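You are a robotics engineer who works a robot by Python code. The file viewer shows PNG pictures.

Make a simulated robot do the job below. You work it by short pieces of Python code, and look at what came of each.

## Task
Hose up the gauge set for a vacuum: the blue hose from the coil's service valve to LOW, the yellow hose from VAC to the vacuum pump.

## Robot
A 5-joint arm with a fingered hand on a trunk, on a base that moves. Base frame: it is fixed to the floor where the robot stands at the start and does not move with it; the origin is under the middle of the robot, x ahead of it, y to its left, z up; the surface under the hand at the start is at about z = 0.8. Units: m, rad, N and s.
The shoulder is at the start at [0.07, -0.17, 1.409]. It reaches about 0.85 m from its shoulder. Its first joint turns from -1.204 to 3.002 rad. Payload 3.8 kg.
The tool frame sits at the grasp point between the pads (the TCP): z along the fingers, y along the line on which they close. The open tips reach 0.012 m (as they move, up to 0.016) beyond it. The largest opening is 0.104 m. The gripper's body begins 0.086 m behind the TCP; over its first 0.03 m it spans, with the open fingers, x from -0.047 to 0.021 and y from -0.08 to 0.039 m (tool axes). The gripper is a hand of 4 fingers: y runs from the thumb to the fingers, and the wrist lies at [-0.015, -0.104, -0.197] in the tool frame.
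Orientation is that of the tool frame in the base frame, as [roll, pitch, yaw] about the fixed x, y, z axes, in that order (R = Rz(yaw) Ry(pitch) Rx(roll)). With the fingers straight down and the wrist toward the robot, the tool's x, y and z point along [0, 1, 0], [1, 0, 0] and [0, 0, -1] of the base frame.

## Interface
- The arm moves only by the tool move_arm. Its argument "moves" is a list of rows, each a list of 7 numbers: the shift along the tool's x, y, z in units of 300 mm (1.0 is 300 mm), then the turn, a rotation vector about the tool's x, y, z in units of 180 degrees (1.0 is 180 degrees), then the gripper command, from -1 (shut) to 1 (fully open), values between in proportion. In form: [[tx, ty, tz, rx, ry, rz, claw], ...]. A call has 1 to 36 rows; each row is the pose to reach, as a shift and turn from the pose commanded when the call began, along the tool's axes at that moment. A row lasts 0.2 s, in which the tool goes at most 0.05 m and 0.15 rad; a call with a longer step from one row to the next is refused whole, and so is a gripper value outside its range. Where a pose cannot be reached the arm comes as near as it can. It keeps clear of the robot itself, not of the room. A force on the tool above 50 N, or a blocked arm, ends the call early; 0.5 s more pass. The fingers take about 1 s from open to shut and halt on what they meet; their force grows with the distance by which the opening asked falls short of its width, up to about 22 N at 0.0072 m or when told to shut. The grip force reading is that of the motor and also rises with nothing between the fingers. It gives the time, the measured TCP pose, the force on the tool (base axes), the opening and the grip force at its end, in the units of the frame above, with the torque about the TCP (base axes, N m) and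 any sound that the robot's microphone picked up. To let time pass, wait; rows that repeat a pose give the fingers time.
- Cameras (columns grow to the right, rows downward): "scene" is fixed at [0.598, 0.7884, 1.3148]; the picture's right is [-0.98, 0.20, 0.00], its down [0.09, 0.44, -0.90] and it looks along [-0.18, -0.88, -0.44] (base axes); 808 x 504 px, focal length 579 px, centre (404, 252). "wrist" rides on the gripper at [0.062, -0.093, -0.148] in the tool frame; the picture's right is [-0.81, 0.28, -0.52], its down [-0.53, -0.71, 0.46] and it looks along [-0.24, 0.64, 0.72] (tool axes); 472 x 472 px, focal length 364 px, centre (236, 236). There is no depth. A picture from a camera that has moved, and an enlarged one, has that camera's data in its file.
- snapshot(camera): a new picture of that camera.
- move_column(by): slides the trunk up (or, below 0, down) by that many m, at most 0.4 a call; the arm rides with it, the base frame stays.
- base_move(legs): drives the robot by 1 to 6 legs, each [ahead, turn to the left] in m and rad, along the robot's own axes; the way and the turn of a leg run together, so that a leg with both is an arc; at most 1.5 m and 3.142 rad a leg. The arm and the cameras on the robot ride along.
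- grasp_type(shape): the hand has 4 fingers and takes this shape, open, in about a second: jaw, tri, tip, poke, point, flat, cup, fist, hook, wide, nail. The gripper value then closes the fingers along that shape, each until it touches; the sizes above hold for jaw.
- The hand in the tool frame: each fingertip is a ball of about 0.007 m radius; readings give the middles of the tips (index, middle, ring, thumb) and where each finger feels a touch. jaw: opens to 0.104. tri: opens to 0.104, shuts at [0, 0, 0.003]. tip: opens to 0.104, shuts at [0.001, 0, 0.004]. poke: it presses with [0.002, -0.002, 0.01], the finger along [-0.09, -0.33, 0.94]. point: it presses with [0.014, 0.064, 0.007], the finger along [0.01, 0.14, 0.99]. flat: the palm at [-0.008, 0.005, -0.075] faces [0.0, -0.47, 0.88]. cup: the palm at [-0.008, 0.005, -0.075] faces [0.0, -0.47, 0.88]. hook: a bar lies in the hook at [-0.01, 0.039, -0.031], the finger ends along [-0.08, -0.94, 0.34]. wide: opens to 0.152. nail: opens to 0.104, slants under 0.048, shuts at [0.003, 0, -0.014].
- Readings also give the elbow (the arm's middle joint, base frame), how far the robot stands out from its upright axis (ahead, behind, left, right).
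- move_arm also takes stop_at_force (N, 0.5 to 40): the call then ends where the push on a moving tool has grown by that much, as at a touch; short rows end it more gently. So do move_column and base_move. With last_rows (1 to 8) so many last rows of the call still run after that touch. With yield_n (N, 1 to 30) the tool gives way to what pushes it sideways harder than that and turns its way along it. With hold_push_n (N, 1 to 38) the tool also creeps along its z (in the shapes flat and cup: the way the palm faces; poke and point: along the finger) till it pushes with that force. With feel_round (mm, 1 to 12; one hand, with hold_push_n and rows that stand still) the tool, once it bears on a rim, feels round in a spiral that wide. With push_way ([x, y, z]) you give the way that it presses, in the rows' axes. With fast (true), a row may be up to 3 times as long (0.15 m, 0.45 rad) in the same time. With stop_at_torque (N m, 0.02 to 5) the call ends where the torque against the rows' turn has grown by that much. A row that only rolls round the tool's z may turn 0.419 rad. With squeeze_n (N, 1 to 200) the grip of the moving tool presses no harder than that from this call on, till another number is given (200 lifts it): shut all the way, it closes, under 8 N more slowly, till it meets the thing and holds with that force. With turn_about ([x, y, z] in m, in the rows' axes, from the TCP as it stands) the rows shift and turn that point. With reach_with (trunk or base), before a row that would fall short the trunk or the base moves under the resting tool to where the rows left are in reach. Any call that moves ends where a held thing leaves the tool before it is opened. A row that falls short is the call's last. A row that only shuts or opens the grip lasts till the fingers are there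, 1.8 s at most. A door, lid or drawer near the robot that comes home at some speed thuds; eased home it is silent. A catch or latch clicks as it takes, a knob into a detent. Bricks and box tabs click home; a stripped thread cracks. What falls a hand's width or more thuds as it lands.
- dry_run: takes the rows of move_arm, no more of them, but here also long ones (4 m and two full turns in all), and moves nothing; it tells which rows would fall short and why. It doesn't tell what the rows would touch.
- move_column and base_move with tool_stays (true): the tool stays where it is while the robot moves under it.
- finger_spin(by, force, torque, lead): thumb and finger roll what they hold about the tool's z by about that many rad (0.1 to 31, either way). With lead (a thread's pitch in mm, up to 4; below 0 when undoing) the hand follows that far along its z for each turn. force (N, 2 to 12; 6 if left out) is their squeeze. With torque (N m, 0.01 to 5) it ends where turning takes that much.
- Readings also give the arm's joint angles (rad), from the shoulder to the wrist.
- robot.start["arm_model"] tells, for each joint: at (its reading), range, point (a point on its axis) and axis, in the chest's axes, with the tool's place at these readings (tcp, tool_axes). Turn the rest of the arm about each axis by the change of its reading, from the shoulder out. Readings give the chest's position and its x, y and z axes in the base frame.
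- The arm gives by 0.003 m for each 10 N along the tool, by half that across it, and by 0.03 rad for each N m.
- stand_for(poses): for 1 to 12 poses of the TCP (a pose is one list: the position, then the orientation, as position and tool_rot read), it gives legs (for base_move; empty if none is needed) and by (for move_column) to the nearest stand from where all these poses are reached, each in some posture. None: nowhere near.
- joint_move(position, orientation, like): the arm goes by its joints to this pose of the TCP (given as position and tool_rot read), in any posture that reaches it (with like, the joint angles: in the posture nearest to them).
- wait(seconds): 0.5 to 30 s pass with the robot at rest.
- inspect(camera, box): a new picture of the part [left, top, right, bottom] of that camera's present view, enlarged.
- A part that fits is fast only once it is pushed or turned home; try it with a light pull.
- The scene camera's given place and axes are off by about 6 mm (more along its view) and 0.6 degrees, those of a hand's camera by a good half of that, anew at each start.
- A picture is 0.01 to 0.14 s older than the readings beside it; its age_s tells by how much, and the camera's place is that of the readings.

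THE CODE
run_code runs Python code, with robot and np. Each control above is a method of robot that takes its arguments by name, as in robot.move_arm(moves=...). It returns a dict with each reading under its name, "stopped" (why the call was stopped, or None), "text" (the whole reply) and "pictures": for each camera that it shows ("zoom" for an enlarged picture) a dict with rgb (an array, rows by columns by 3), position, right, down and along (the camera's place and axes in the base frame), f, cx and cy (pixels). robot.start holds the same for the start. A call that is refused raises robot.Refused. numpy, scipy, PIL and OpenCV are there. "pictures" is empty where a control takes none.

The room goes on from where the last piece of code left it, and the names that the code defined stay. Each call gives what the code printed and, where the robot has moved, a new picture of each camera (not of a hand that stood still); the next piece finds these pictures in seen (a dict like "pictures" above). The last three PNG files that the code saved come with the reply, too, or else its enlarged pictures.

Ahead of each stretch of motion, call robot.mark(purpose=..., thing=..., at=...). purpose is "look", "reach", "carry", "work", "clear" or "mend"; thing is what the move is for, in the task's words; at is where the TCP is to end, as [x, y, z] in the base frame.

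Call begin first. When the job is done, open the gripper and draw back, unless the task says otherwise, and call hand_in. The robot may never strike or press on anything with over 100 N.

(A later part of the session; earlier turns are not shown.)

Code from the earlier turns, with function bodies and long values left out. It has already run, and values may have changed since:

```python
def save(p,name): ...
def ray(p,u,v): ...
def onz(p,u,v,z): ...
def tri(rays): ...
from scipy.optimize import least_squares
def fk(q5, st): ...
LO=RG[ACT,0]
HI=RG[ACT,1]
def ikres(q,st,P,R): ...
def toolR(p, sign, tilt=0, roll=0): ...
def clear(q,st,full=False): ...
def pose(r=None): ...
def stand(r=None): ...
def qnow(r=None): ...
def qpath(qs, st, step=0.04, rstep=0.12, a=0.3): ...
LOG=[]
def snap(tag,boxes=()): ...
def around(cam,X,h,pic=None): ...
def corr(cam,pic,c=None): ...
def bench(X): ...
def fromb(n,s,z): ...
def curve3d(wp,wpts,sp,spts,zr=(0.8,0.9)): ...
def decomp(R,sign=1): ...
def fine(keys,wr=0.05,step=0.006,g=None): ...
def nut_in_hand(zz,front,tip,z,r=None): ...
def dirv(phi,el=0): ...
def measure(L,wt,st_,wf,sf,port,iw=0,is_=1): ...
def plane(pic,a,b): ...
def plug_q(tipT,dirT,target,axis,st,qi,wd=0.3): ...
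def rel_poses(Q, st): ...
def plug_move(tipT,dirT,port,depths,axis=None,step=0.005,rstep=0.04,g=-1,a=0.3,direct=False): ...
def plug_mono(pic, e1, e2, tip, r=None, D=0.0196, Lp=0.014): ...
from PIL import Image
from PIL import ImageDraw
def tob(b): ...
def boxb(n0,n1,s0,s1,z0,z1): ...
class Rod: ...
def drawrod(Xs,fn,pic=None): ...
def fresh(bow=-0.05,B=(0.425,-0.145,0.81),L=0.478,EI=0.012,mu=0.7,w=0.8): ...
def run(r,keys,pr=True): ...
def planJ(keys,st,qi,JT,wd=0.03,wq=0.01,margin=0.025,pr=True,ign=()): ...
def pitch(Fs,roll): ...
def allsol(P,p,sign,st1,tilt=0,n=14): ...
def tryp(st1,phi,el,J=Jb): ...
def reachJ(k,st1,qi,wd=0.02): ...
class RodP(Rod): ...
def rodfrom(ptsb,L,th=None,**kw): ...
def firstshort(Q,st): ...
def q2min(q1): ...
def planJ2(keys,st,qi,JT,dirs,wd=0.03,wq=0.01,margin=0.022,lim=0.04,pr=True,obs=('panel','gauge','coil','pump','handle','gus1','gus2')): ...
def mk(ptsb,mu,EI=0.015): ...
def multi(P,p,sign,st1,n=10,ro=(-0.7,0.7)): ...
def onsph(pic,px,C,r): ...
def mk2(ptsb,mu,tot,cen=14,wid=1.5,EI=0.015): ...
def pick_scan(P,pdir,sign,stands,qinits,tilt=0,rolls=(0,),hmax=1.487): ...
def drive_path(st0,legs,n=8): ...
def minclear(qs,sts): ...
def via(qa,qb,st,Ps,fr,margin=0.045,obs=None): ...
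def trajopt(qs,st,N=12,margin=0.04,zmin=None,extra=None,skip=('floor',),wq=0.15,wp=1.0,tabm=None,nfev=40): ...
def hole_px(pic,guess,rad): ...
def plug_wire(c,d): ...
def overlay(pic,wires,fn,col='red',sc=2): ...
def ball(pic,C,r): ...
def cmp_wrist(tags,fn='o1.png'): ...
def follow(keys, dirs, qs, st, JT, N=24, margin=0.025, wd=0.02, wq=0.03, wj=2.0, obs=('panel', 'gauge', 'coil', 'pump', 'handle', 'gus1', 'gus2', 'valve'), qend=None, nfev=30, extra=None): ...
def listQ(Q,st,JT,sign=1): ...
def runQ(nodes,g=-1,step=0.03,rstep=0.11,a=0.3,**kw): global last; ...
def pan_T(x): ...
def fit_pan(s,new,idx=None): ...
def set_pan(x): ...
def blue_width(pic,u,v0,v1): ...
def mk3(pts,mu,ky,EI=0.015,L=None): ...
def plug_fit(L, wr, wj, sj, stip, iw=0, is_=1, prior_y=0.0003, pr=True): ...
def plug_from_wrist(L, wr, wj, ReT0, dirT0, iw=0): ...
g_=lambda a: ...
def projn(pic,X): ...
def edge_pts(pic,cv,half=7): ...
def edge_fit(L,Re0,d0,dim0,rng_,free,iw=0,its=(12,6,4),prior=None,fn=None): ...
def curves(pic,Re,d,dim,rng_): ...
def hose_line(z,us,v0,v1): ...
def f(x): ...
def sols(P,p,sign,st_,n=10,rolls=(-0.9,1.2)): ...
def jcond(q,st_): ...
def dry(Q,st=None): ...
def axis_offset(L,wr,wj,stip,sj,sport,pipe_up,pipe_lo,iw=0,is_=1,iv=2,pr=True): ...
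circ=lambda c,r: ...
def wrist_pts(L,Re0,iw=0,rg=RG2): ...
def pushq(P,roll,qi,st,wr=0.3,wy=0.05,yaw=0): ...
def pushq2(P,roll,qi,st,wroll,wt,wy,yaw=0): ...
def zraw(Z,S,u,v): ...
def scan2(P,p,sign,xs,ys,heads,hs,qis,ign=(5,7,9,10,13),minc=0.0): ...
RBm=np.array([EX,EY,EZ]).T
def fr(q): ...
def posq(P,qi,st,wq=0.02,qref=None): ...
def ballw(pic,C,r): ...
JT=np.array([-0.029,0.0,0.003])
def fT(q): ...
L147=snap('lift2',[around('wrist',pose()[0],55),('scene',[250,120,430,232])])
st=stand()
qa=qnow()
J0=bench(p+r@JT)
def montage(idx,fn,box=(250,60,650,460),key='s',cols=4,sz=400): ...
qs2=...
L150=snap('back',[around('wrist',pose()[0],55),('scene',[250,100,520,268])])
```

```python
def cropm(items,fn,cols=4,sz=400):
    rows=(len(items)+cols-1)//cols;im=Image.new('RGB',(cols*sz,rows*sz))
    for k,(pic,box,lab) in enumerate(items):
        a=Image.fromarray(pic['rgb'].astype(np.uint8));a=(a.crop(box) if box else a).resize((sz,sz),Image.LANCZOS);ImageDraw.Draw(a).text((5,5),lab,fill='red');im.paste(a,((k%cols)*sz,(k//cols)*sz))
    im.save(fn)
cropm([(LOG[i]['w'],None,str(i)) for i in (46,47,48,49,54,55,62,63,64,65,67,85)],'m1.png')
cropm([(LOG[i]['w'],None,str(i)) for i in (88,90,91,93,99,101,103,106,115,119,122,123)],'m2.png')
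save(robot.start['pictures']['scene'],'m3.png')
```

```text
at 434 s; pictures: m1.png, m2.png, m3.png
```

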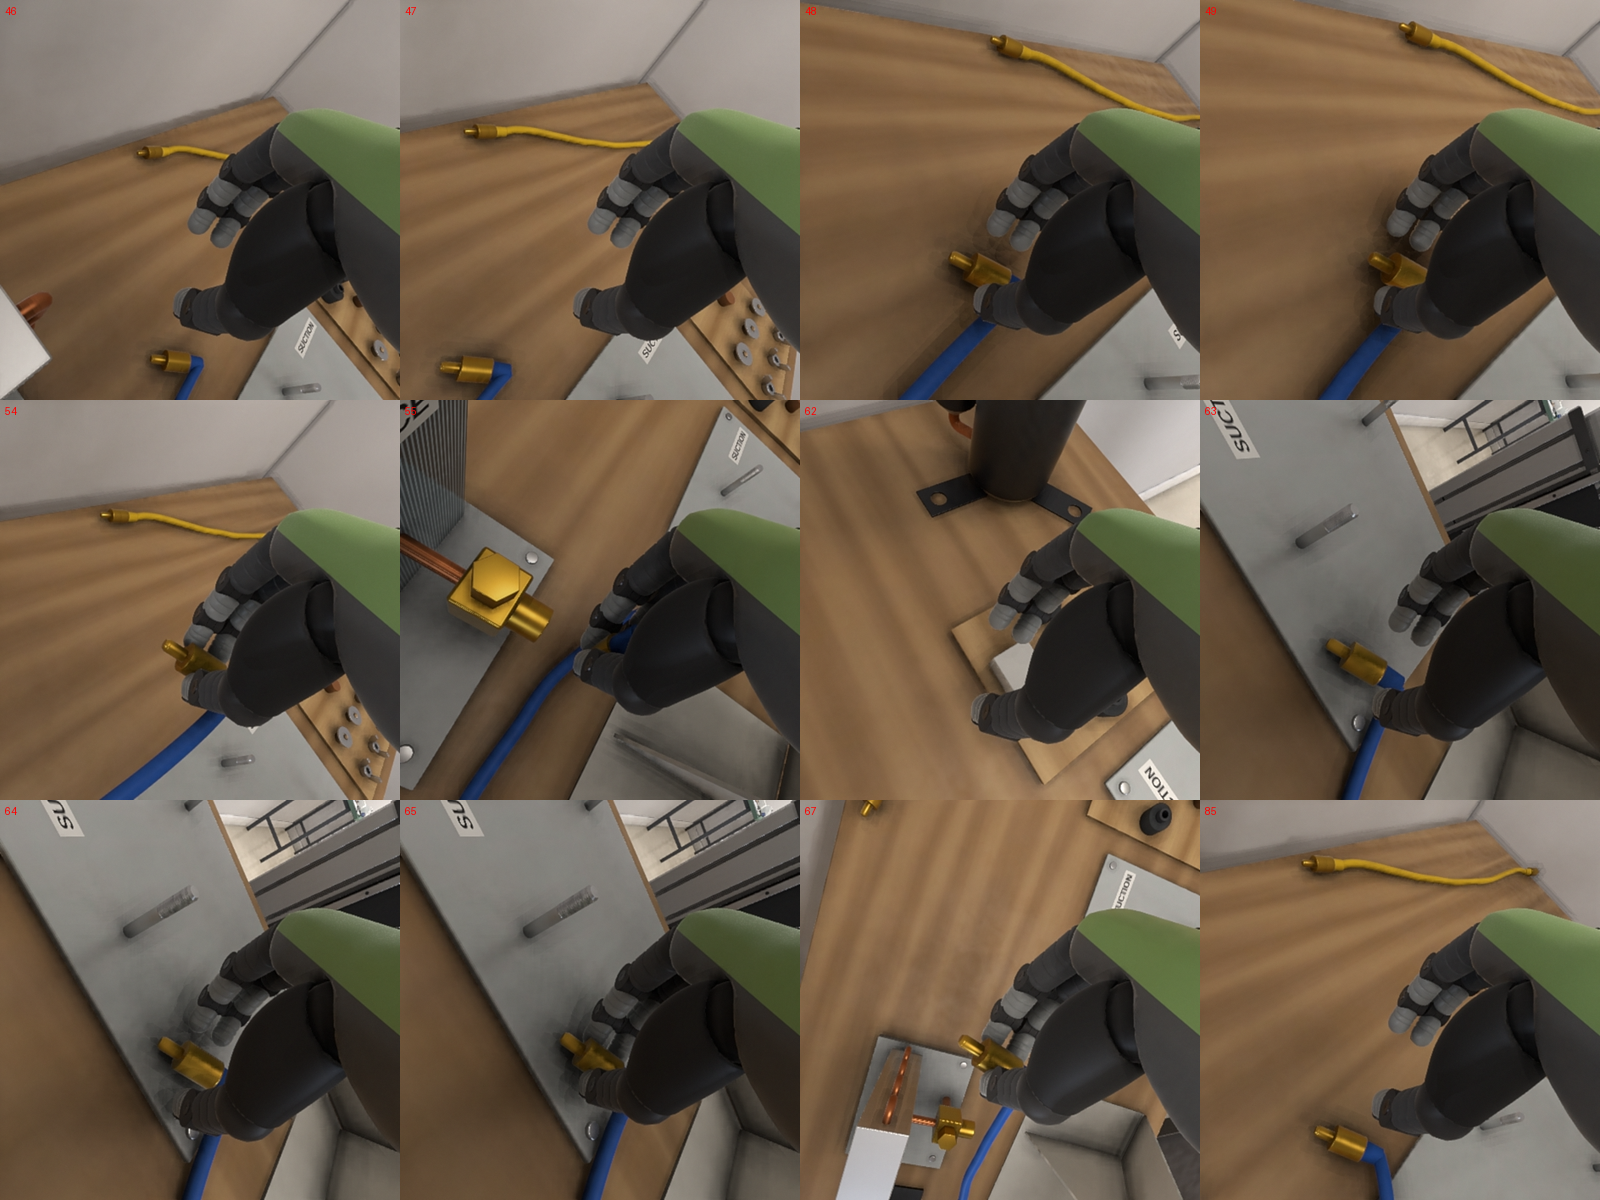

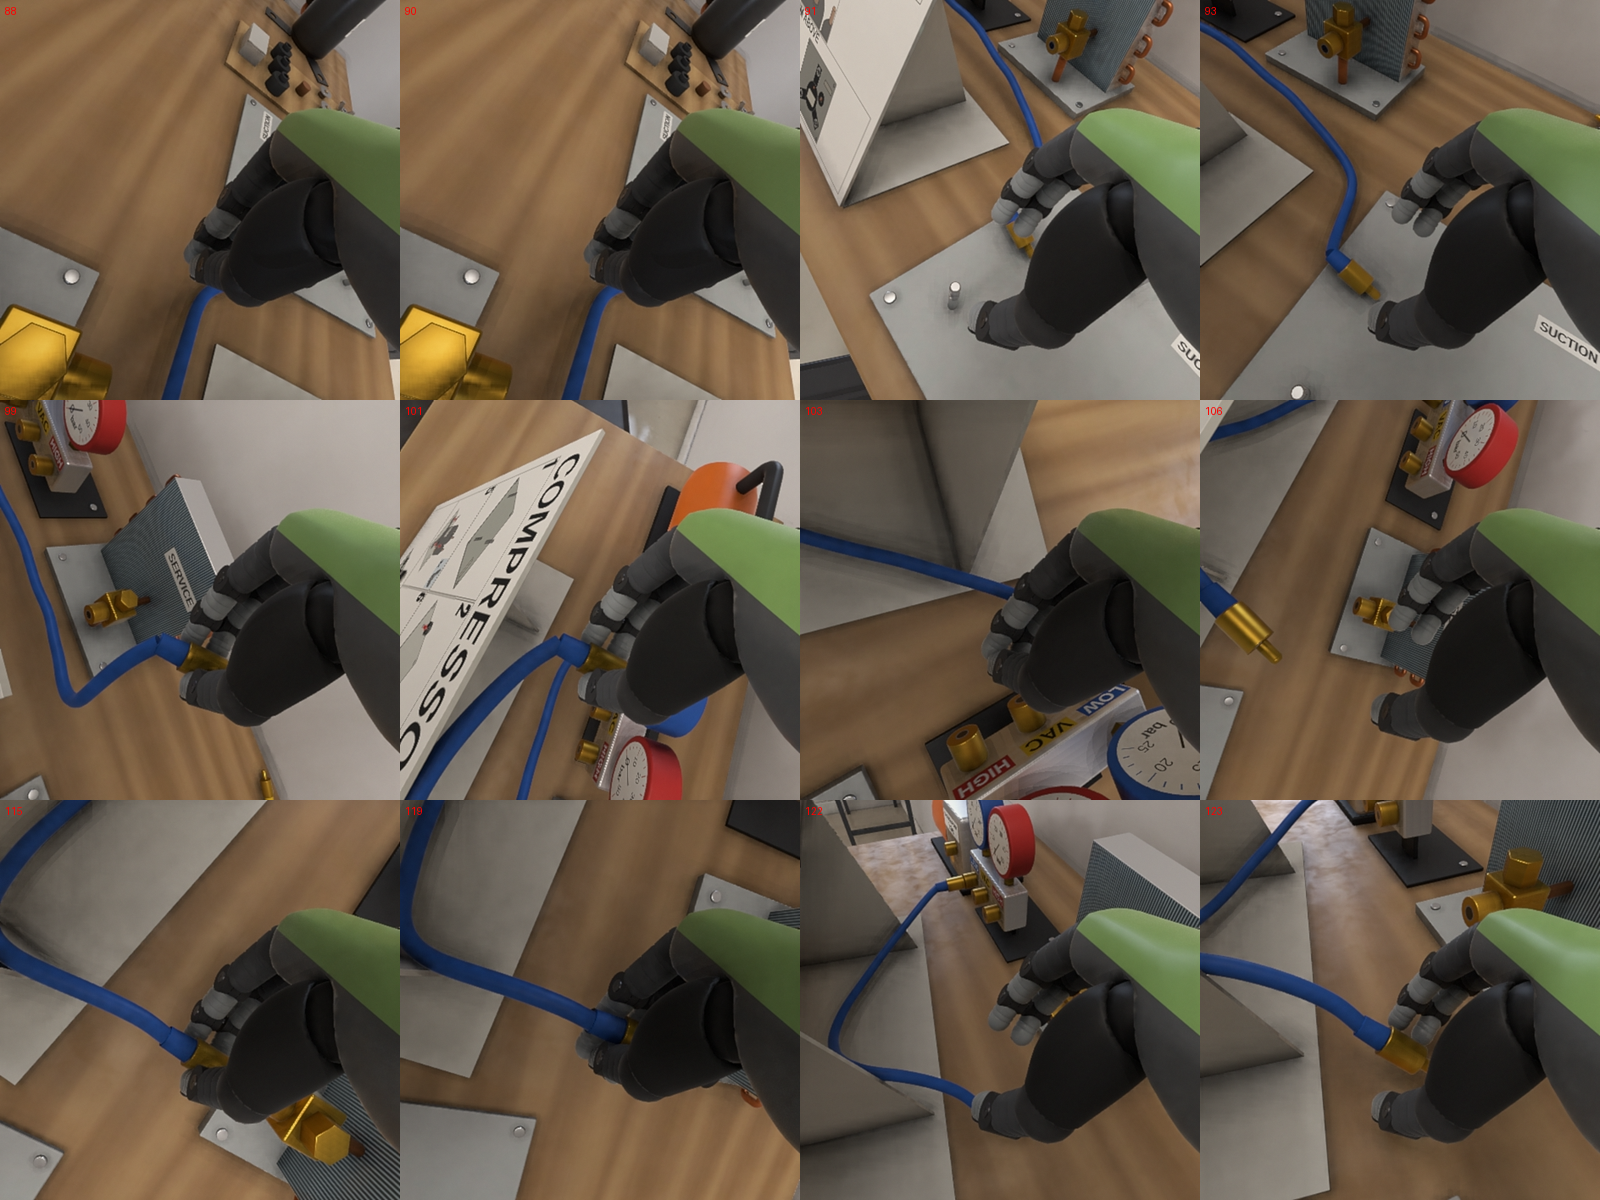

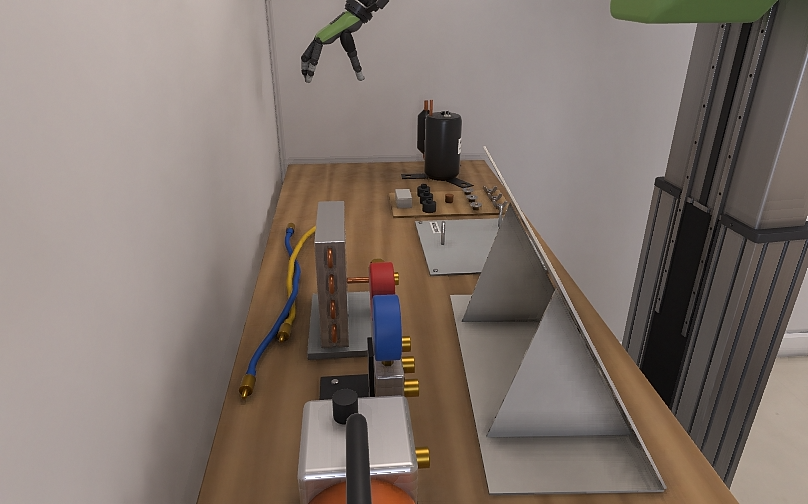

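```python
for i in list(range(99,128)):
    r=LOG[i]['r'];p,R=pose(r)
    print(i,r.get('t'),bench(p).round(3),[float(v) for v in decomp(R,-1).values()],r.get('gripper_width'),r.get('gripper_force'),'F',r.get('force'),'tips',np.round(np.array(r['fingertips'])[[0,1,3]]*1e3).astype(int).tolist(),'touch',[l for l in r['text'].split('\n') if l.startswith('touch')])
its=[]
for i in (108,109,110,111,112,113,114,115,117,119,120,121):
    its.append((LOG[i]['w'],(120,190,340,410),str(i)))
cropm(its,'m1.png')
```

```text
99 340.5 [ 0.412 -0.028  1.041] [-57.8, 11.7, 1.0] 0.0106 15.0 F [0.4, -0.3, -0.1] tips [[9, 12, 4], [-9, 12, 3], [-1, -16, 4]] touch ['touch: [[0.0089, 0.008, 0.0024], [-0.0082, 0.0073, 0.0029], -, [-0.0002, -0.0106, 0.0032]]']
100 340.5 [ 0.412 -0.028  1.041] [-57.8, 11.7, 1.0] 0.0106 15.0 F [0.4, -0.3, -0.1] tips [[9, 12, 4], [-9, 12, 3], [-1, -16, 4]] touch ['touch: [[0.0089, 0.008, 0.0024], [-0.0082, 0.0073, 0.0029], -, [-0.0002, -0.0106, 0.0032]]']
101 345.7 [0.393 0.301 1.037] [-13.3, -5.2, 24.6] 0.01 15.5 F [-0.4, -0.9, -0.7] tips [[10, 11, 4], [-10, 12, 4], [-1, -16, 4]] touch ['touch: [[0.0098, 0.0071, 0.0028], [-0.009, 0.0066, 0.0036], -, [-0.0009, -0.0114, 0.0048]]']
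102 345.7 [0.393 0.301 1.037] [-13.3, -5.2, 24.6] 0.01 15.5 F [-0.4, -0.9, -0.7] tips [[10, 11, 4], [-10, 12, 4], [-1, -16, 4]] touch ['touch: [[0.0098, 0.0071, 0.0028], [-0.009, 0.0066, 0.0036], -, [-0.0009, -0.0114, 0.0048]]']
103 348.6 [0.413 0.258 0.897] [29.6, 0.9, 28.7] 0.004 19.5 F [-0.1, 0.1, 0.7] tips [[7, 6, 3], [-8, 2, 0], [0, -2, 0]] touch []
104 348.6 [0.413 0.258 0.897] [29.6, 0.9, 28.7] 0.004 19.5 F [-0.1, 0.1, 0.7] tips [[7, 6, 3], [-8, 2, 0], [0, -2, 0]] touch []
105 348.6 [0.413 0.258 0.897] [29.6, 0.9, 28.7] 0.004 19.5 F [-0.1, 0.1, 0.7] tips [[7, 6, 3], [-8, 2, 0], [0, -2, 0]] touch []
106 352.4 [0.416 0.019 1.038] [-19.7, 13.9, 28.5] 0.038 0.1 F [0.2, 0.2, 0.5] tips [[9, 27, 4], [-9, 27, 4], [0, -28, 2]] touch []
107 352.4 [0.416 0.019 1.038] [-19.7, 13.9, 28.5] 0.038 0.1 F [0.2, 0.2, 0.5] tips [[9, 27, 4], [-9, 27, 4], [0, -28, 2]] touch []
108 354.7 [0.332 0.012 0.998] [-23.5, 7.9, 25.7] 0.038 0.0 F [-0.8, 0.3, 0.7] tips [[9, 27, 4], [-9, 27, 4], [0, -28, 2]] touch []
109 356.4 [0.336 0.015 0.999] [-23.5, 8.0, 25.7] 0.0127 15.9 F [0.0, 0.2, 0.7] tips [[9, 14, 5], [-9, 8, 6], [1, -20, 3]] touch ['touch: [-, [-0.0061, 0.0014, 0.0044], -, [-0.0013, -0.0145, 0.0042]]']
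110 357.0 [0.336 0.015 0.999] [-23.5, 8.0, 25.7] 0.0103 15.5 F [-0.3, 0.1, -0.1] tips [[11, 11, 4], [-10, 9, 4], [0, -17, 3]] touch ['touch: [[0.0085, 0.0081, 0.003], [-0.009, 0.0042, 0.003], -, [-0.0004, -0.0119, 0.004]]']
111 359.4 [0.34  0.013 1.001] [-31.7, 12.1, 14.0] 0.0269 0.1 F [0.2, 0.1, -0.2] tips [[9, 21, 4], [-8, 21, 4], [0, -22, 4]] touch []
112 360.2 [0.338 0.011 0.993] [-36.2, 11.1, 11.7] 0.0269 0.0 F [0.6, 0.5, 0.3] tips [[9, 21, 4], [-8, 21, 4], [0, -22, 4]] touch []
113 361.9 [0.338 0.011 0.993] [-36.1, 11.1, 11.7] 0.0115 21.7 F [0.2, 0.2, -0.1] tips [[9, 14, 4], [-10, 13, 3], [0, -12, 2]] touch ['touch: [[0.0091, 0.0086, 0.0029], [-0.01, 0.0094, 0.0008], -, [0.0003, -0.0087, 0.0005]]']
114 363.8 [0.376 0.024 0.971] [-15.0, 12.5, 25.3] 0.0114 22.2 F [-1.1, 0.5, 0.1] tips [[9, 14, 4], [-9, 12, 2], [0, -13, 2]] touch ['touch: [[0.0086, 0.0095, 0.0027], [-0.0085, 0.008, 0.0013], -, [0.0007, -0.0087, 0.0009]]']
115 366.7 [0.411 0.044 0.871] [-5.7, -2.9, 42.7] 0.0111 21.7 F [0.6, -1.5, -0.7] tips [[9, 13, 4], [-9, 12, 2], [0, -14, 3]] touch ['touch: [[0.0088, 0.0078, 0.003], [-0.0088, 0.0075, 0.002], -, [0.0006, -0.0078, 0.001]]']
116 366.7 [0.411 0.044 0.871] [-5.7, -2.9, 42.7] 0.0111 21.7 F [0.6, -1.5, -0.7] tips [[9, 13, 4], [-9, 12, 2], [0, -14, 3]] touch ['touch: [[0.0088, 0.0078, 0.003], [-0.0088, 0.0075, 0.002], -, [0.0006, -0.0078, 0.001]]']
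117 368.3 [0.418 0.046 0.868] [-5.6, -2.4, 42.6] 0.0013 22.2 F [-0.7, -1.2, -0.1] tips [[7, 7, 3], [-9, -1, 0], [2, 1, -1]] touch ['touch: [[0.0083, 0.0129, -0.0173], [-0.0042, 0.0133, -0.0174], -, [0.0033, -0.0029, -0.0197]]']
118 368.3 [0.418 0.046 0.868] [-5.6, -2.4, 42.6] 0.0013 22.2 F [-0.7, -1.2, -0.1] tips [[7, 7, 3], [-9, -1, 0], [2, 1, -1]] touch ['touch: [[0.0083, 0.0129, -0.0173], [-0.0042, 0.0133, -0.0174], -, [0.0033, -0.0029, -0.0197]]']
119 370.8 [0.393 0.006 0.891] [-24.0, 2.5, 43.1] 0.0 21.5 F [-0.9, 0.9, 0.4] tips [[11, 3, 3], [-9, -2, 0], [2, 2, 0]] touch ['touch: [[0.0113, 0.0111, -0.019], [-0.0084, 0.0138, -0.0199], [-0.0292, 0.0108, -0.0317], [0.0032, -0.0031, -0.021]]']
120 373.0 [0.4   0.023 0.907] [-19.6, 4.8, 37.6] 0.0377 0.1 F [-0.3, 0.2, -0.3] tips [[9, 26, 5], [-9, 26, 4], [0, -27, 3]] touch []
121 373.0 [0.4   0.023 0.907] [-19.6, 4.8, 37.6] 0.0377 0.1 F [-0.3, 0.2, -0.3] tips [[9, 26, 5], [-9, 26, 4], [0, -27, 3]] touch []
122 380.9 [ 0.376 -0.019  0.951] [-45.1, -32.1, 3.0] 0.0377 0.0 F [0.1, 0.0, 0.1] tips [[9, 26, 5], [-9, 26, 4], [0, -27, 3]] touch []
123 382.9 [ 0.376 -0.018  0.833] [-45.1, -32.0, 2.9] 0.0377 0.0 F [0.0, 0.2, -0.1] tips [[9, 26, 5], [-9, 26, 4], [0, -27, 3]] touch []
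124 382.9 [ 0.376 -0.018  0.833] [-45.1, -32.0, 2.9] 0.0377 0.0 F [0.0, 0.2, -0.1] tips [[9, 26, 5], [-9, 26, 4], [0, -27, 3]] touch []
125 383.7 [ 0.38  -0.013  0.837] [-45.1, -32.3, 3.6] 0.0256 0.1 F [0.1, 0.0, 0.3] tips [[9, 18, 4], [-9, 20, 3], [0, -19, 2]] touch []
126 385.3 [ 0.379 -0.012  0.84 ] [-44.8, -32.0, 4.1] 0.0134 21.9 F [0.3, 0.5, -0.1] tips [[8, 12, 4], [-8, 12, 4], [0, -14, 2]] touch ['touch: [[0.008, 0.0081, 0.0033], [-0.0094, 0.0079, 0.0025], -, [-0.0001, -0.0099, 0.0031]]']
127 388.5 [0.412 0.049 0.876] [-3.6, -0.9, -6.7] 0.0112 21.4 F [0.0, -1.2, 0.1] tips [[8, 12, 4], [-9, 12, 4], [0, -14, 2]] touch ['touch: [[0.0076, 0.0074, 0.0027], [-0.0096, 0.0074, 0.0023], -, [-0.0002, -0.0105, 0.0035]]']
at 434 s; pictures: m1.png
```

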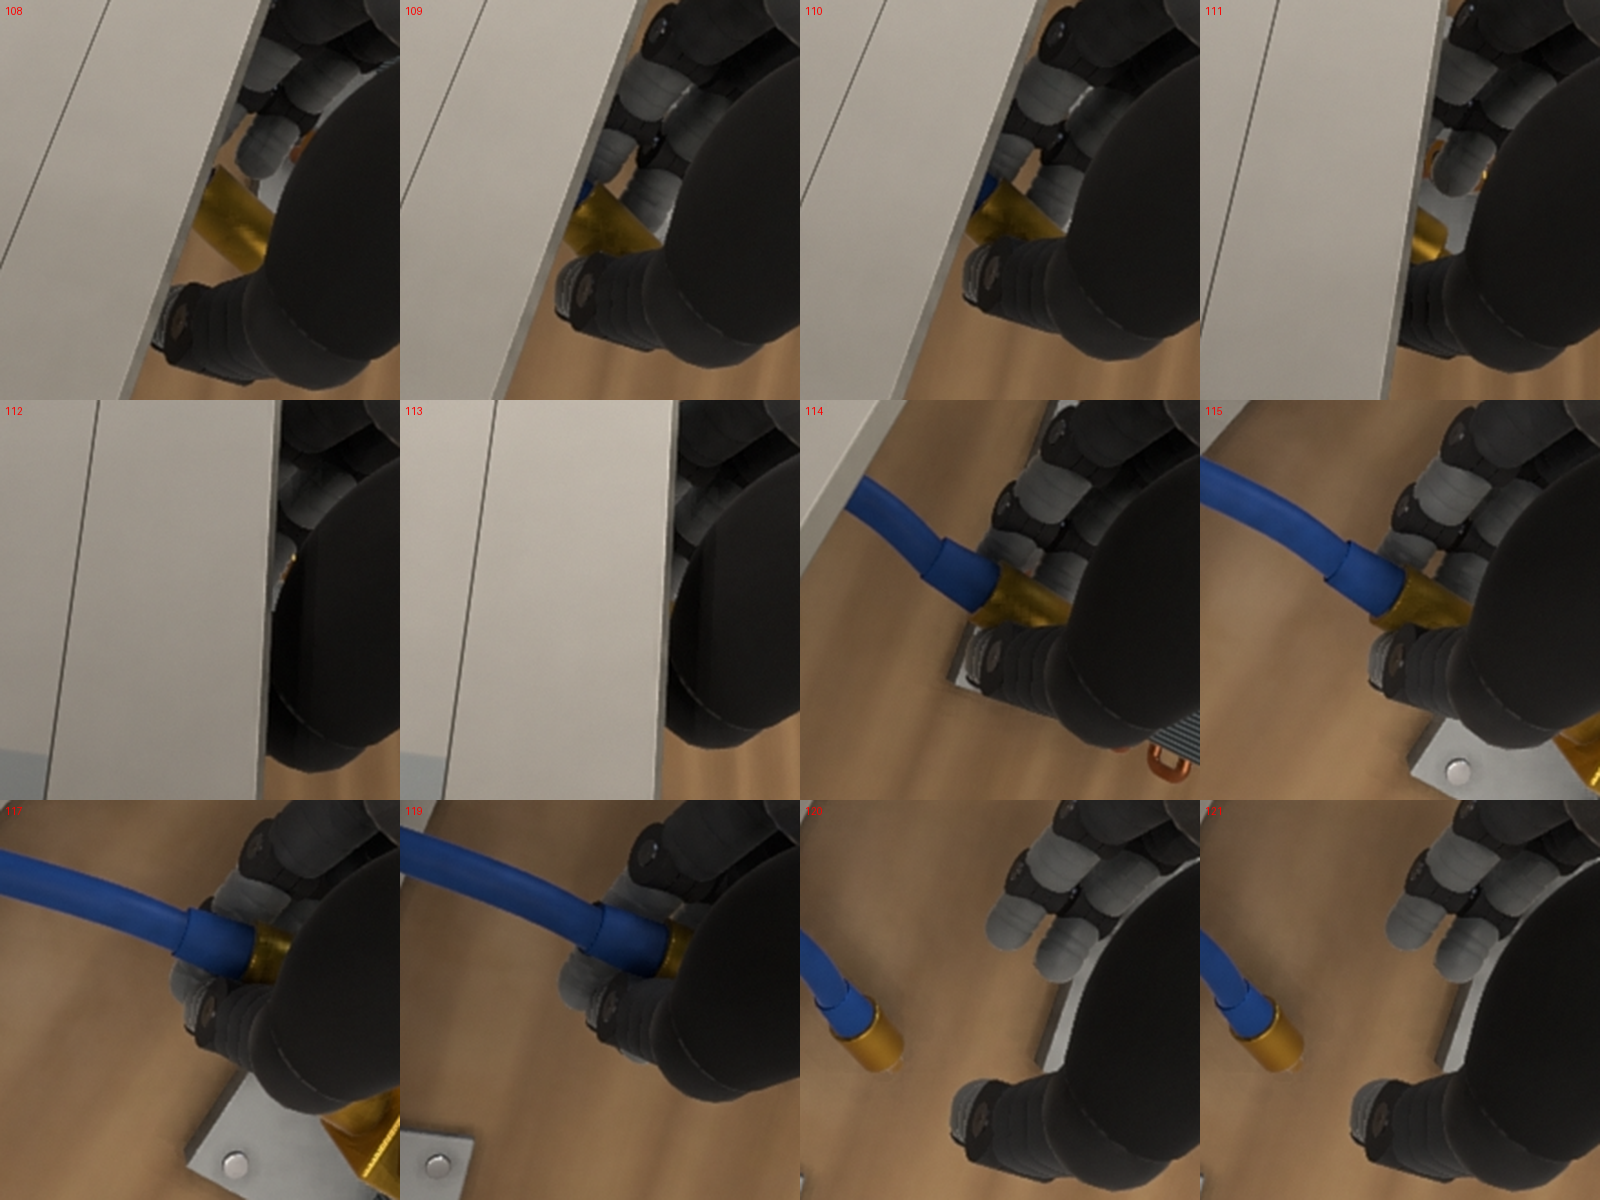

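```python
for i in (30,34,35,36,37):
    r=LOG[i]['r'];p,R=pose(r);print(i,bench(p).round(3),[float(v) for v in decomp(R,1).values()],qnow(r),stand(r).round(3),r['gripper_width'])
def phi_of(P,st_,qi,tilt=0,roll=0,ph0=70):
    def f(x): return ikres(x[:5],st_,P,toolR(dirv(x[5]*57.3),1,np.radians(tilt),np.radians(roll)))
    r=least_squares(f,np.r_[np.clip(qi,LO+0.01,HI-0.01),ph0/57.3],bounds=(np.r_[LO,-9],np.r_[HI,9]),max_nfev=80)
    return r.x[:5],r.x[5]*57.3,np.linalg.norm(r.fun)
for hd in (40,50):
  for n_,s_ in ((0.45,-0.1),(0.45,-0.16),(0.5,-0.12),(0.5,-0.18),(0.55,-0.16)):
    out=[]
    for h in (1.30,1.35,1.40,1.44,1.475):
        st_=np.array([st[0],st[1],np.radians(hd),h]);so=[]
        for qi,p0 in (((-0.5,0.7,1.5,-0.5,1.2),70),((-0.2,0.5,1.3,-0.6,0.5),100),((-0.8,1.0,1.5,-0.2,2.0),40)):
            q,ph,e=phi_of(fromb(n_,s_,0.8127),st_,np.array(qi),ph0=p0)
            if e<3e-4 and q[0]>-1.1 and q[2]>0.3 and not any(abs(ph-o)<1 for o in so): so.append(ph);out.append((h,round(ph),q.round(1).tolist(),round(min([v[0] for k,v in clear(q,st_,True).items() if k!='table']+[0.06]),3)))
    print(hd,n_,s_,out)
```

```text
30 [ 0.4   -0.114  0.914] [61.4, 4.9, 2.0] [-0.955  1.075  2.258 -1.339  2.217] [-0.058 -0.015  0.794  1.381] 0.0335
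34 [ 0.408 -0.128  0.812] [61.8, 4.7, -0.0] [-1.108  1.316  2.293 -1.34   2.487] [-0.058 -0.014  0.794  1.26 ] 0.0133
35 [ 0.41  -0.128  1.029] [61.8, 4.7, -0.0] [-1.107  1.312  2.29  -1.339  2.484] [-0.056 -0.014  0.794  1.478] 0.0122
36 [0.394 0.159 0.945] [41.9, 1.9, 26.3] [ 0.047  0.188  1.703 -1.728  1.63 ] [-0.058 -0.015  0.794  1.479] 0.0126
37 [0.406 0.307 0.872] [-4.0, -1.0, 36.0] [ 0.445 -0.003  0.906 -1.375  2.435] [-0.058 -0.014  0.794  1.479] 0.0113
40 0.45 -0.1 [(1.3, 92, [-0.6, 0.7, 2.1, -1.1, 1.2], 0.06), (1.35, 100, [-0.6, 0.6, 1.9, -0.9, 1.0], 0.056), (1.4, 104, [-0.5, 0.5, 1.8, -0.7, 0.8], 0.054), (1.44, 106, [-0.4, 0.5, 1.6, -0.6, 0.7], 0.053), (1.475, 107, [-0.4, 0.4, 1.4, -0.5, 0.7], 0.053)]
40 0.45 -0.16 [(1.35, 108, [-0.8, 0.9, 1.9, -0.6, 1.2], 0.06), (1.4, 105, [-0.6, 0.7, 1.7, -0.6, 1.0], 0.06), (1.44, 105, [-0.6, 0.6, 1.6, -0.5, 0.9], 0.06), (1.475, 105, [-0.5, 0.5, 1.4, -0.4, 0.8], 0.06)]
40 0.5 -0.12 [(1.3, 68, [-0.4, 0.7, 2.0, -1.4, 1.4], 0.06), (1.35, 85, [-0.5, 0.7, 1.8, -1.0, 1.2], 0.06), (1.4, 93, [-0.4, 0.6, 1.6, -0.8, 1.0], 0.06), (1.44, 96, [-0.4, 0.5, 1.5, -0.6, 0.9], 0.06), (1.475, 98, [-0.3, 0.5, 1.3, -0.5, 0.8], 0.06)]
40 0.5 -0.18 [(1.3, 98, [-0.9, 1.2, 2.0, -0.7, 1.7], 0.06), (1.35, 74, [-0.6, 0.8, 1.8, -1.0, 1.5], 0.06), (1.4, 90, [-0.5, 0.7, 1.6, -0.7, 1.2], 0.06), (1.44, 93, [-0.5, 0.6, 1.4, -0.5, 1.1], 0.06), (1.475, 95, [-0.4, 0.6, 1.3, -0.4, 1.0], 0.06)]
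40 0.55 -0.16 [(1.35, 55, [-0.3, 0.7, 1.7, -1.3, 1.5], 0.028), (1.4, 76, [-0.3, 0.6, 1.5, -0.9, 1.3], 0.06), (1.44, 83, [-0.3, 0.6, 1.3, -0.7, 1.1], 0.06), (1.475, 87, [-0.2, 0.5, 1.1, -0.5, 1.0], 0.06)]
50 0.45 -0.1 [(1.3, 40, [-0.5, 0.7, 2.1, -1.8, 2.0], 0.057), (1.35, 137, [-0.9, 1.0, 1.8, -0.3, 1.1], 0.042), (1.4, 121, [-0.7, 0.7, 1.7, -0.4, 1.0], 0.047), (1.44, 118, [-0.6, 0.6, 1.6, -0.4, 0.9], 0.048), (1.475, 116, [-0.5, 0.5, 1.4, -0.3, 0.8], 0.048)]
50 0.45 -0.16 [(1.3, 67, [-0.9, 1.1, 2.1, -1.3, 2.1], 0.06), (1.35, 43, [-0.6, 0.7, 2.0, -1.5, 2.1], 0.06), (1.4, 134, [-0.9, 0.9, 1.6, -0.1, 1.0], 0.06), (1.4, 22, [-0.4, 0.6, 1.7, -1.6, 2.2], 0.051), (1.44, 124, [-0.7, 0.7, 1.5, -0.2, 0.9], 0.06), (1.475, 119, [-0.6, 0.6, 1.3, -0.1, 0.9], 0.06)]
50 0.5 -0.12 [(1.3, 89, [-0.9, 1.2, 2.0, -1.0, 1.9], 0.06), (1.35, 58, [-0.5, 0.7, 1.9, -1.4, 1.8], 0.06), (1.4, 109, [-0.7, 0.8, 1.6, -0.5, 1.2], 0.06), (1.44, 107, [-0.6, 0.7, 1.4, -0.4, 1.1], 0.06), (1.475, 107, [-0.5, 0.6, 1.3, -0.3, 1.0], 0.06)]
50 0.5 -0.18 [(1.35, 69, [-0.8, 1.0, 1.9, -1.0, 2.0], 0.06), (1.4, 125, [-0.8, 0.9, 1.5, -0.1, 1.1], 0.06), (1.4, 46, [-0.5, 0.7, 1.6, -1.3, 2.0], 0.06), (1.44, 113, [-0.7, 0.8, 1.4, -0.2, 1.1], 0.06), (1.475, 109, [-0.6, 0.7, 1.2, -0.2, 1.0], 0.06)]
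50 0.55 -0.16 [(1.35, 97, [-0.8, 1.1, 1.7, -0.6, 1.7], 0.06), (1.44, 91, [-0.5, 0.7, 1.3, -0.5, 1.3], 0.06), (1.475, 94, [-0.4, 0.6, 1.1, -0.4, 1.2], 0.06)]
at 434 s; pictures: none, as the robot has not moved
```

```python
st=stand();qa=qnow();p,R=pose()
w=corr('w',L150['z'][0]);s=corr('s',L150['z'][1]);wf=corr('w',L150['w'])
T,e1=tri([ray(w,100,118),ray(s,340,133)]);Fr,e2=tri([ray(w,171,190),ray(s,352,134)]);print(R.T@(T-p),R.T@(Fr-p),R.T@(T-Fr)/np.linalg.norm(T-Fr),e1,e2)
Tf,e3=tri([ray(wf,442,452),ray(s,557,247)]);print('far tip',bench(Tf),e3)
print('far joint',bench(onz(s,612,259,0.808)))
dT=R.T@(T-Fr)/np.linalg.norm(T-Fr);JT2=R.T@(Fr-p)-dT*0.0405;print(JT2)
Jn=p+R@JT2;F0=fromb(0.262,-0.535,0.808);cT=R.T@(F0-Jn);print(bench(Jn),np.linalg.norm(cT),cT/np.linalg.norm(cT))
def chordq(Jw,cw,cT_,qi,st,wc=0.3,JT_=None,wq=0.003):
    JT_=JT2 if JT_ is None else JT_
    def f(q):
        p,r,_=fk(q,st);return np.r_[5*(p+r@JT_-Jw),wc*(r@cT_-cw),wq*(q-qi),5*max(q2min(q[0])+0.03-q[1],0)]
    return least_squares(f,np.clip(qi,LO+0.051,HI-0.051),bounds=(LO+0.05,HI-0.05)).x
def unit(v): v=np.array(v,float);return v/np.linalg.norm(v)
cT1=unit([-0.87,0.25,0.42])
def sph(az,el): return RBm@dirv(az,el)
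q=qa
for Fp,az,el in [((0.262,-0.535,0.808),58,35),((0.262,-0.535,0.808),50,50),((0.262,-0.535,0.808),35,65),((0.27,-0.535,0.808),10,78),((0.40,-0.54,0.83),0,85),((0.56,-0.55,0.83),0,87),((0.58,-0.56,0.808),90,78),((0.58,-0.56,0.808),95,60),((0.58,-0.56,0.808),97,40),((0.58,-0.56,0.808),98,20),((0.58,-0.56,0.808),98,3)]:
    u=sph(az,el);Jw=fromb(*Fp)+0.455*u;q=chordq(Jw,-u,cT1,q,st);p_,r_,_=fk(q,st)
    print(az,el,q.round(2),bench(p_+r_@JT2).round(3),'err',round(np.degrees(np.arccos(np.clip((r_@cT1)@(-u),-1,1)))),'y',bench(r_[:,1]).round(2),'z',bench(r_[:,2]).round(2),clear(q,st,True))
```

```text
[ 0.0238  0.0001 -0.0037] [ 0.0118 -0.0004  0.0008] [ 0.9366  0.0411 -0.3481] [0.001803497825103845, 0.0018034978251037432] [0.0018780816412031864, 0.0018780816412031513]
far tip [ 0.296  -0.5573  0.8123] [0.0006515122778509633, 0.0006515122778510059]
far joint [ 0.2526 -0.5337  0.808 ]
[-0.0261 -0.002   0.0149]
[ 0.4623 -0.1909  1.0176] 0.44996608833017776 [-0.8803  0.1365  0.4544]
58 35 [ 0.24  0.18  1.97 -1.91  0.87] [ 0.46  -0.219  1.069] err 0 y [ 0.75 -0.58 -0.3 ] z [-0.17  0.28 -0.95] {}
50 50 [ 0.04  0.55  2.38 -1.87  1.56] [ 0.45  -0.311  1.157] err 0 y [ 0.47 -0.88 -0.01] z [ 0.39  0.22 -0.9 ] {}
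35 65 [-0.2   1.05  2.46 -1.96  2.45] [ 0.431 -0.43   1.212] err 4 y [-0.06 -0.99  0.08] z [ 0.69 -0.1  -0.71] {}
10 78 [-0.63  1.5   2.4  -1.96  2.95] [ 0.406 -0.509  1.217] err 30 y [-0.15 -0.93  0.34] z [ 0.7  -0.34 -0.63] {}
0 85 [-0.32  1.39  2.27 -1.96  2.95] [ 0.46  -0.538  1.273] err 23 y [-0.38 -0.91  0.18] z [ 0.79 -0.42 -0.46] {}
0 87 [ 0.33  0.96  1.83 -1.74  2.58] [ 0.584 -0.55   1.284] err 0 y [-0.43 -0.87 -0.23] z [ 0.84 -0.29 -0.47] {}
90 78 [-0.01  1.07  2.06 -1.38  2.56] [ 0.58  -0.465  1.253] err 0 y [ 0.03 -1.   -0.04] z [ 0.9   0.05 -0.44] {}
95 60 [-0.03  0.79  2.2  -1.17  1.82] [ 0.56  -0.333  1.202] err 0 y [ 0.57 -0.8   0.2 ] z [ 0.69  0.33 -0.64] {}
97 40 [ 0.1   0.22  2.07 -1.29  0.74] [ 0.538 -0.214  1.1  ] err 0 y [ 0.91 -0.38  0.19] z [ 0.3   0.26 -0.92] {}
98 20 [ 1.04 -0.03  0.08 -1.33 -0.06] [ 0.521 -0.137  0.964] err 10 y [ 0.63  0.2  -0.75] z [-0.73 -0.18 -0.66] {'coil': (0.054, 9), 'wall': (0.06, 0)}
98 3 [ 0.82 -0.06  0.08 -0.76  0.04] [ 0.517 -0.112  0.832] err 29 y [ 0.86  0.17 -0.48] z [-0.48 -0.05 -0.88] {'coil': (0.035, 7), 'table': (0.046, 10), 'coilbase': (0.052, 9)}
at 434 s; pictures: none, as the robot has not moved
```

```python
F0=np.array([0.253,-0.534,0.808])
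cT0=unit(cT);cT1=unit([-0.885,0.24,0.39])
K=[(F0,56,37,0.447,unit(cT0+cT1)),(F0,44,50,0.446,cT1),(F0,22,58,0.447,cT1),((0.285,-0.54,0.808),-4,63,0.455,cT1),((0.385,-0.55,0.808),-5,70,0.46,cT1),((0.53,-0.56,0.83),-5,84,0.46,cT1)]
qs=[qa]
for Fp,az,el,Lc,c_ in K:
    u=sph(az,el);Jw=fromb(*Fp)+Lc*u;q=chordq(Jw,-u,c_,qs[-1],st);p_,r_,_=fk(q,st);qs.append(q)
    print(az,el,q.round(2),bench(p_+r_@JT2).round(3),bench(Jw).round(3),'chord in tool',(r_.T@-u).round(2),'y',bench(r_[:,1]).round(2),'z',bench(r_[:,2]).round(2),clear(q,st,True))
Q=qpath(qs[:4],st,step=0.03,rstep=0.1)
for q in Q:
    p_,r_,_=fk(q,st);Jw=p_+r_@JT2;c=fromb(*F0)-Jw;print(bench(Jw).round(3),round(np.linalg.norm(c),3),(r_.T@unit(c)).round(2))
print(dry(Q))
```

```text
56 37 [ 0.15  0.24  2.1  -1.84  0.94] [ 0.453 -0.238  1.077] [ 0.453 -0.238  1.077] chord in tool [-0.89  0.19  0.42] y [ 0.76 -0.62 -0.2 ] z [-0.04  0.26 -0.96] {}
44 50 [ 0.01  0.62  2.33 -1.82  1.69] [ 0.459 -0.335  1.15 ] [ 0.459 -0.335  1.15 ] chord in tool [-0.89  0.24  0.39] y [ 0.38 -0.93 -0.  ] z [ 0.44  0.18 -0.88] {}
22 58 [ 0.03  0.87  2.22 -1.95  2.21] [ 0.473 -0.445  1.187] [ 0.473 -0.445  1.187] chord in tool [-0.89  0.24  0.39] y [-0.14 -0.99  0.03] z [ 0.61 -0.11 -0.79] {}
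-4 63 [ 0.11  1.    1.94 -1.96  2.48] [ 0.492 -0.555  1.212] [ 0.491 -0.554  1.213] chord in tool [-0.93  0.18  0.33] y [-0.51 -0.86  0.02] z [ 0.61 -0.38 -0.69] {}
-5 70 [ 0.32  0.94  1.78 -1.89  2.41] [ 0.542 -0.564  1.24 ] [ 0.542 -0.564  1.24 ] chord in tool [-0.89  0.24  0.39] y [-0.52 -0.85 -0.09] z [ 0.66 -0.34 -0.67] {}
-5 84 [ 0.34  0.98  1.81 -1.76  2.56] [ 0.578 -0.564  1.287] [ 0.578 -0.564  1.287] chord in tool [-0.89  0.24  0.39] y [-0.46 -0.86 -0.2 ] z [ 0.81 -0.32 -0.48] {}
[ 0.464 -0.191  1.021] 0.456 [-0.88  0.12  0.46]
[ 0.463 -0.194  1.026] 0.455 [-0.88  0.12  0.45]
[ 0.462 -0.199  1.032] 0.455 [-0.89  0.13  0.45]
[ 0.461 -0.205  1.041] 0.454 [-0.89  0.13  0.44]
[ 0.459 -0.213  1.052] 0.452 [-0.89  0.15  0.43]
[ 0.456 -0.224  1.064] 0.451 [-0.89  0.16  0.43]
[ 0.453 -0.236  1.075] 0.448 [-0.89  0.18  0.42]
[ 0.451 -0.249  1.085] 0.444 [-0.88  0.21  0.42]
[ 0.449 -0.264  1.094] 0.44 [-0.88  0.23  0.42]
[ 0.448 -0.278  1.105] 0.438 [-0.87  0.24  0.43]
[ 0.448 -0.293  1.116] 0.437 [-0.87  0.24  0.42]
[ 0.45  -0.307  1.128] 0.439 [-0.87  0.24  0.42]
[ 0.454 -0.322  1.139] 0.442 [-0.88  0.24  0.41]
[ 0.46  -0.337  1.151] 0.447 [-0.89  0.24  0.39]
[ 0.465 -0.353  1.16 ] 0.449 [-0.89  0.24  0.38]
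[ 0.468 -0.372  1.167] 0.449 [-0.89  0.25  0.38]
[ 0.47  -0.391  1.172] 0.447 [-0.89  0.25  0.38]
[ 0.471 -0.408  1.177] 0.446 [-0.89  0.25  0.39]
[ 0.472 -0.422  1.18 ] 0.446 [-0.89  0.25  0.39]
[ 0.472 -0.433  1.183] 0.446 [-0.89  0.25  0.39]
[ 0.472 -0.441  1.186] 0.447 [-0.89  0.24  0.39]
[ 0.473 -0.445  1.187] 0.447 [-0.89  0.24  0.39]
every row is in reach
at 434 s; pictures: scene, wrist
```

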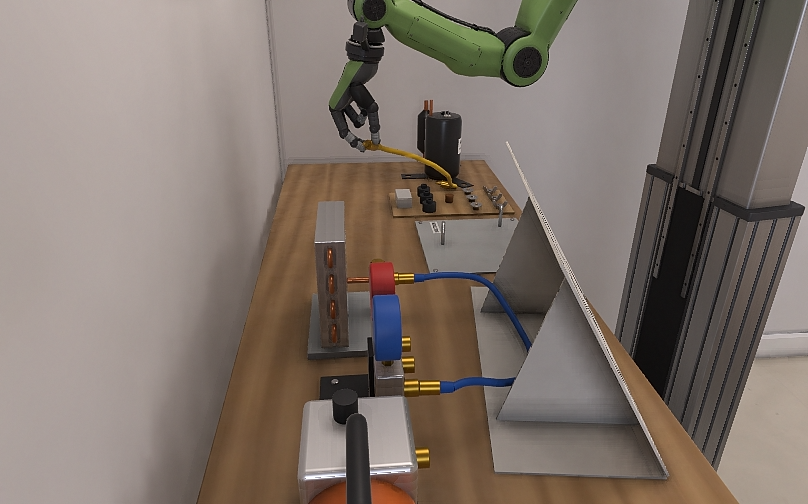

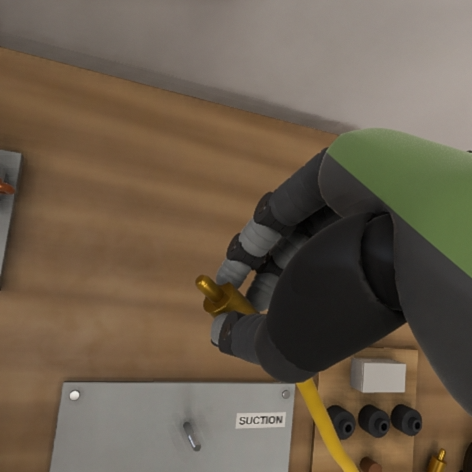

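```python
robot.mark(purpose='mend',thing='yellow hose tail behind the parts board',at=[float(v) for v in fk(qs[-1],st)[0]])
ok=runQ(qs[1:4],g=-1,step=0.03,rstep=0.1)
L151=snap('steep',[around('wrist',pose()[0],55),('scene',[250,0,650,250])])
```

```text
22 rows; end [ 0.4361 -0.4947  1.2149] [ 0.03  0.87  2.22 -1.95  2.21] {}
every row is in reach
{'t': 435.6, 'stopped': 'stopped in row 5: the held thing left the tool; the commanded pose is now the measured one', 'position': [0.4624, -0.2255, 1.0425], 'tool_rot': [-2.711, -0.033, 0.991], 'force': [0.3, -0.4, 0.1], 'moment': [-0.04, 0.01, 0.0], 'gripper_width': 0.0001, 'gripper_force': 0.0, 'joint angles': [0.298, 0.106, 0.0, 1.756, 0.0, -1.861, 0.637], 'chest position': [-0.0373, -0.0676, 1.4748], 'robot x, y, heading': [-0.0396, -0.0678, 0.067]}
fingertips: [[0.0094, 0.0082, 0.0043], [-0.0091, 0.0051, 0.0041], [-0.0261, -0.0072, -0.0563], [0.0002, -0.0055, 0.0028]]
joints allow a turn about the tool's z of: [0.0, 0.0]
heard: thud
stopped in row 5: the held thing left the tool; the commanded pose is now the measured one
at 436 s; pictures: scene, wrist, z1.png, z2.png
```

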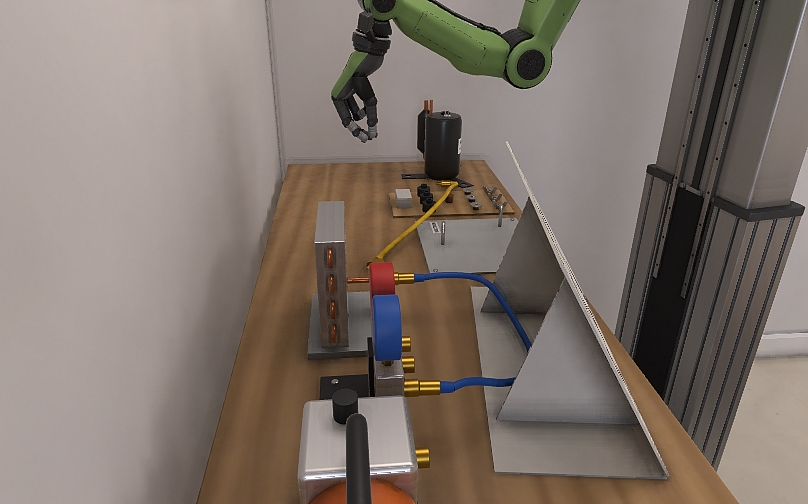

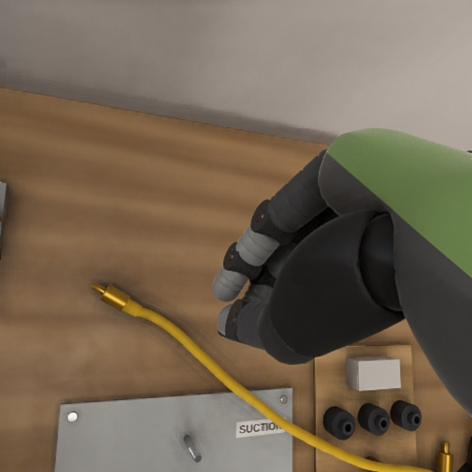

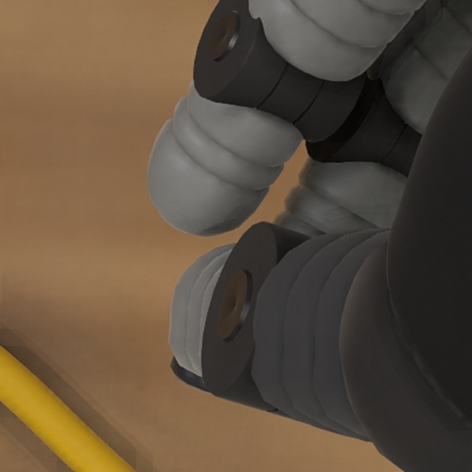

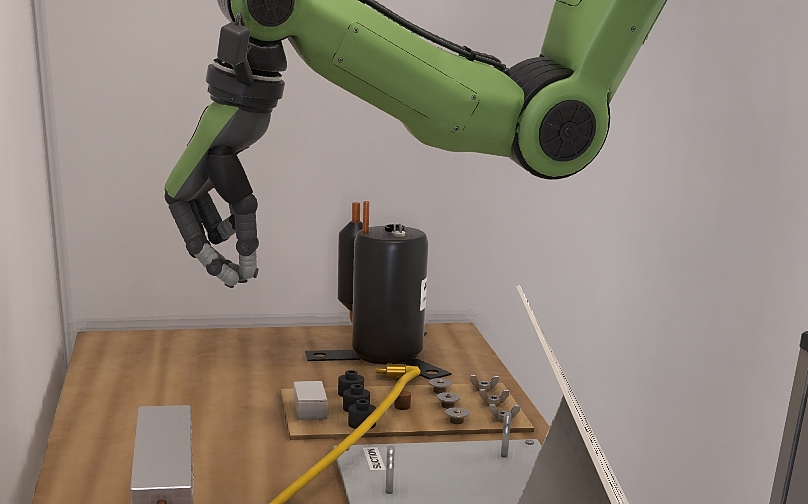

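```python
L152=snap('fell',[('scene',[385,150,525,237]),('scene',[340,190,500,290]),('wrist',[290,330,432,472]),('wrist',[60,240,200,380])])
a=L147['s']['rgb'].astype(float);b=L152['s']['rgb'].astype(float)
im=np.hstack([a[90:260,380:540],b[90:260,380:540],np.clip(np.abs(a-b)*4,0,255)[90:260,380:540]]).astype(np.uint8)
Image.fromarray(im).resize((1440,510),Image.LANCZOS).save('d.png')
save(L152['z'][0],'z1.png');save(L152['z'][2],'z3.png')
```

```text
at 436 s; pictures: d.png, z1.png, z3.png
```

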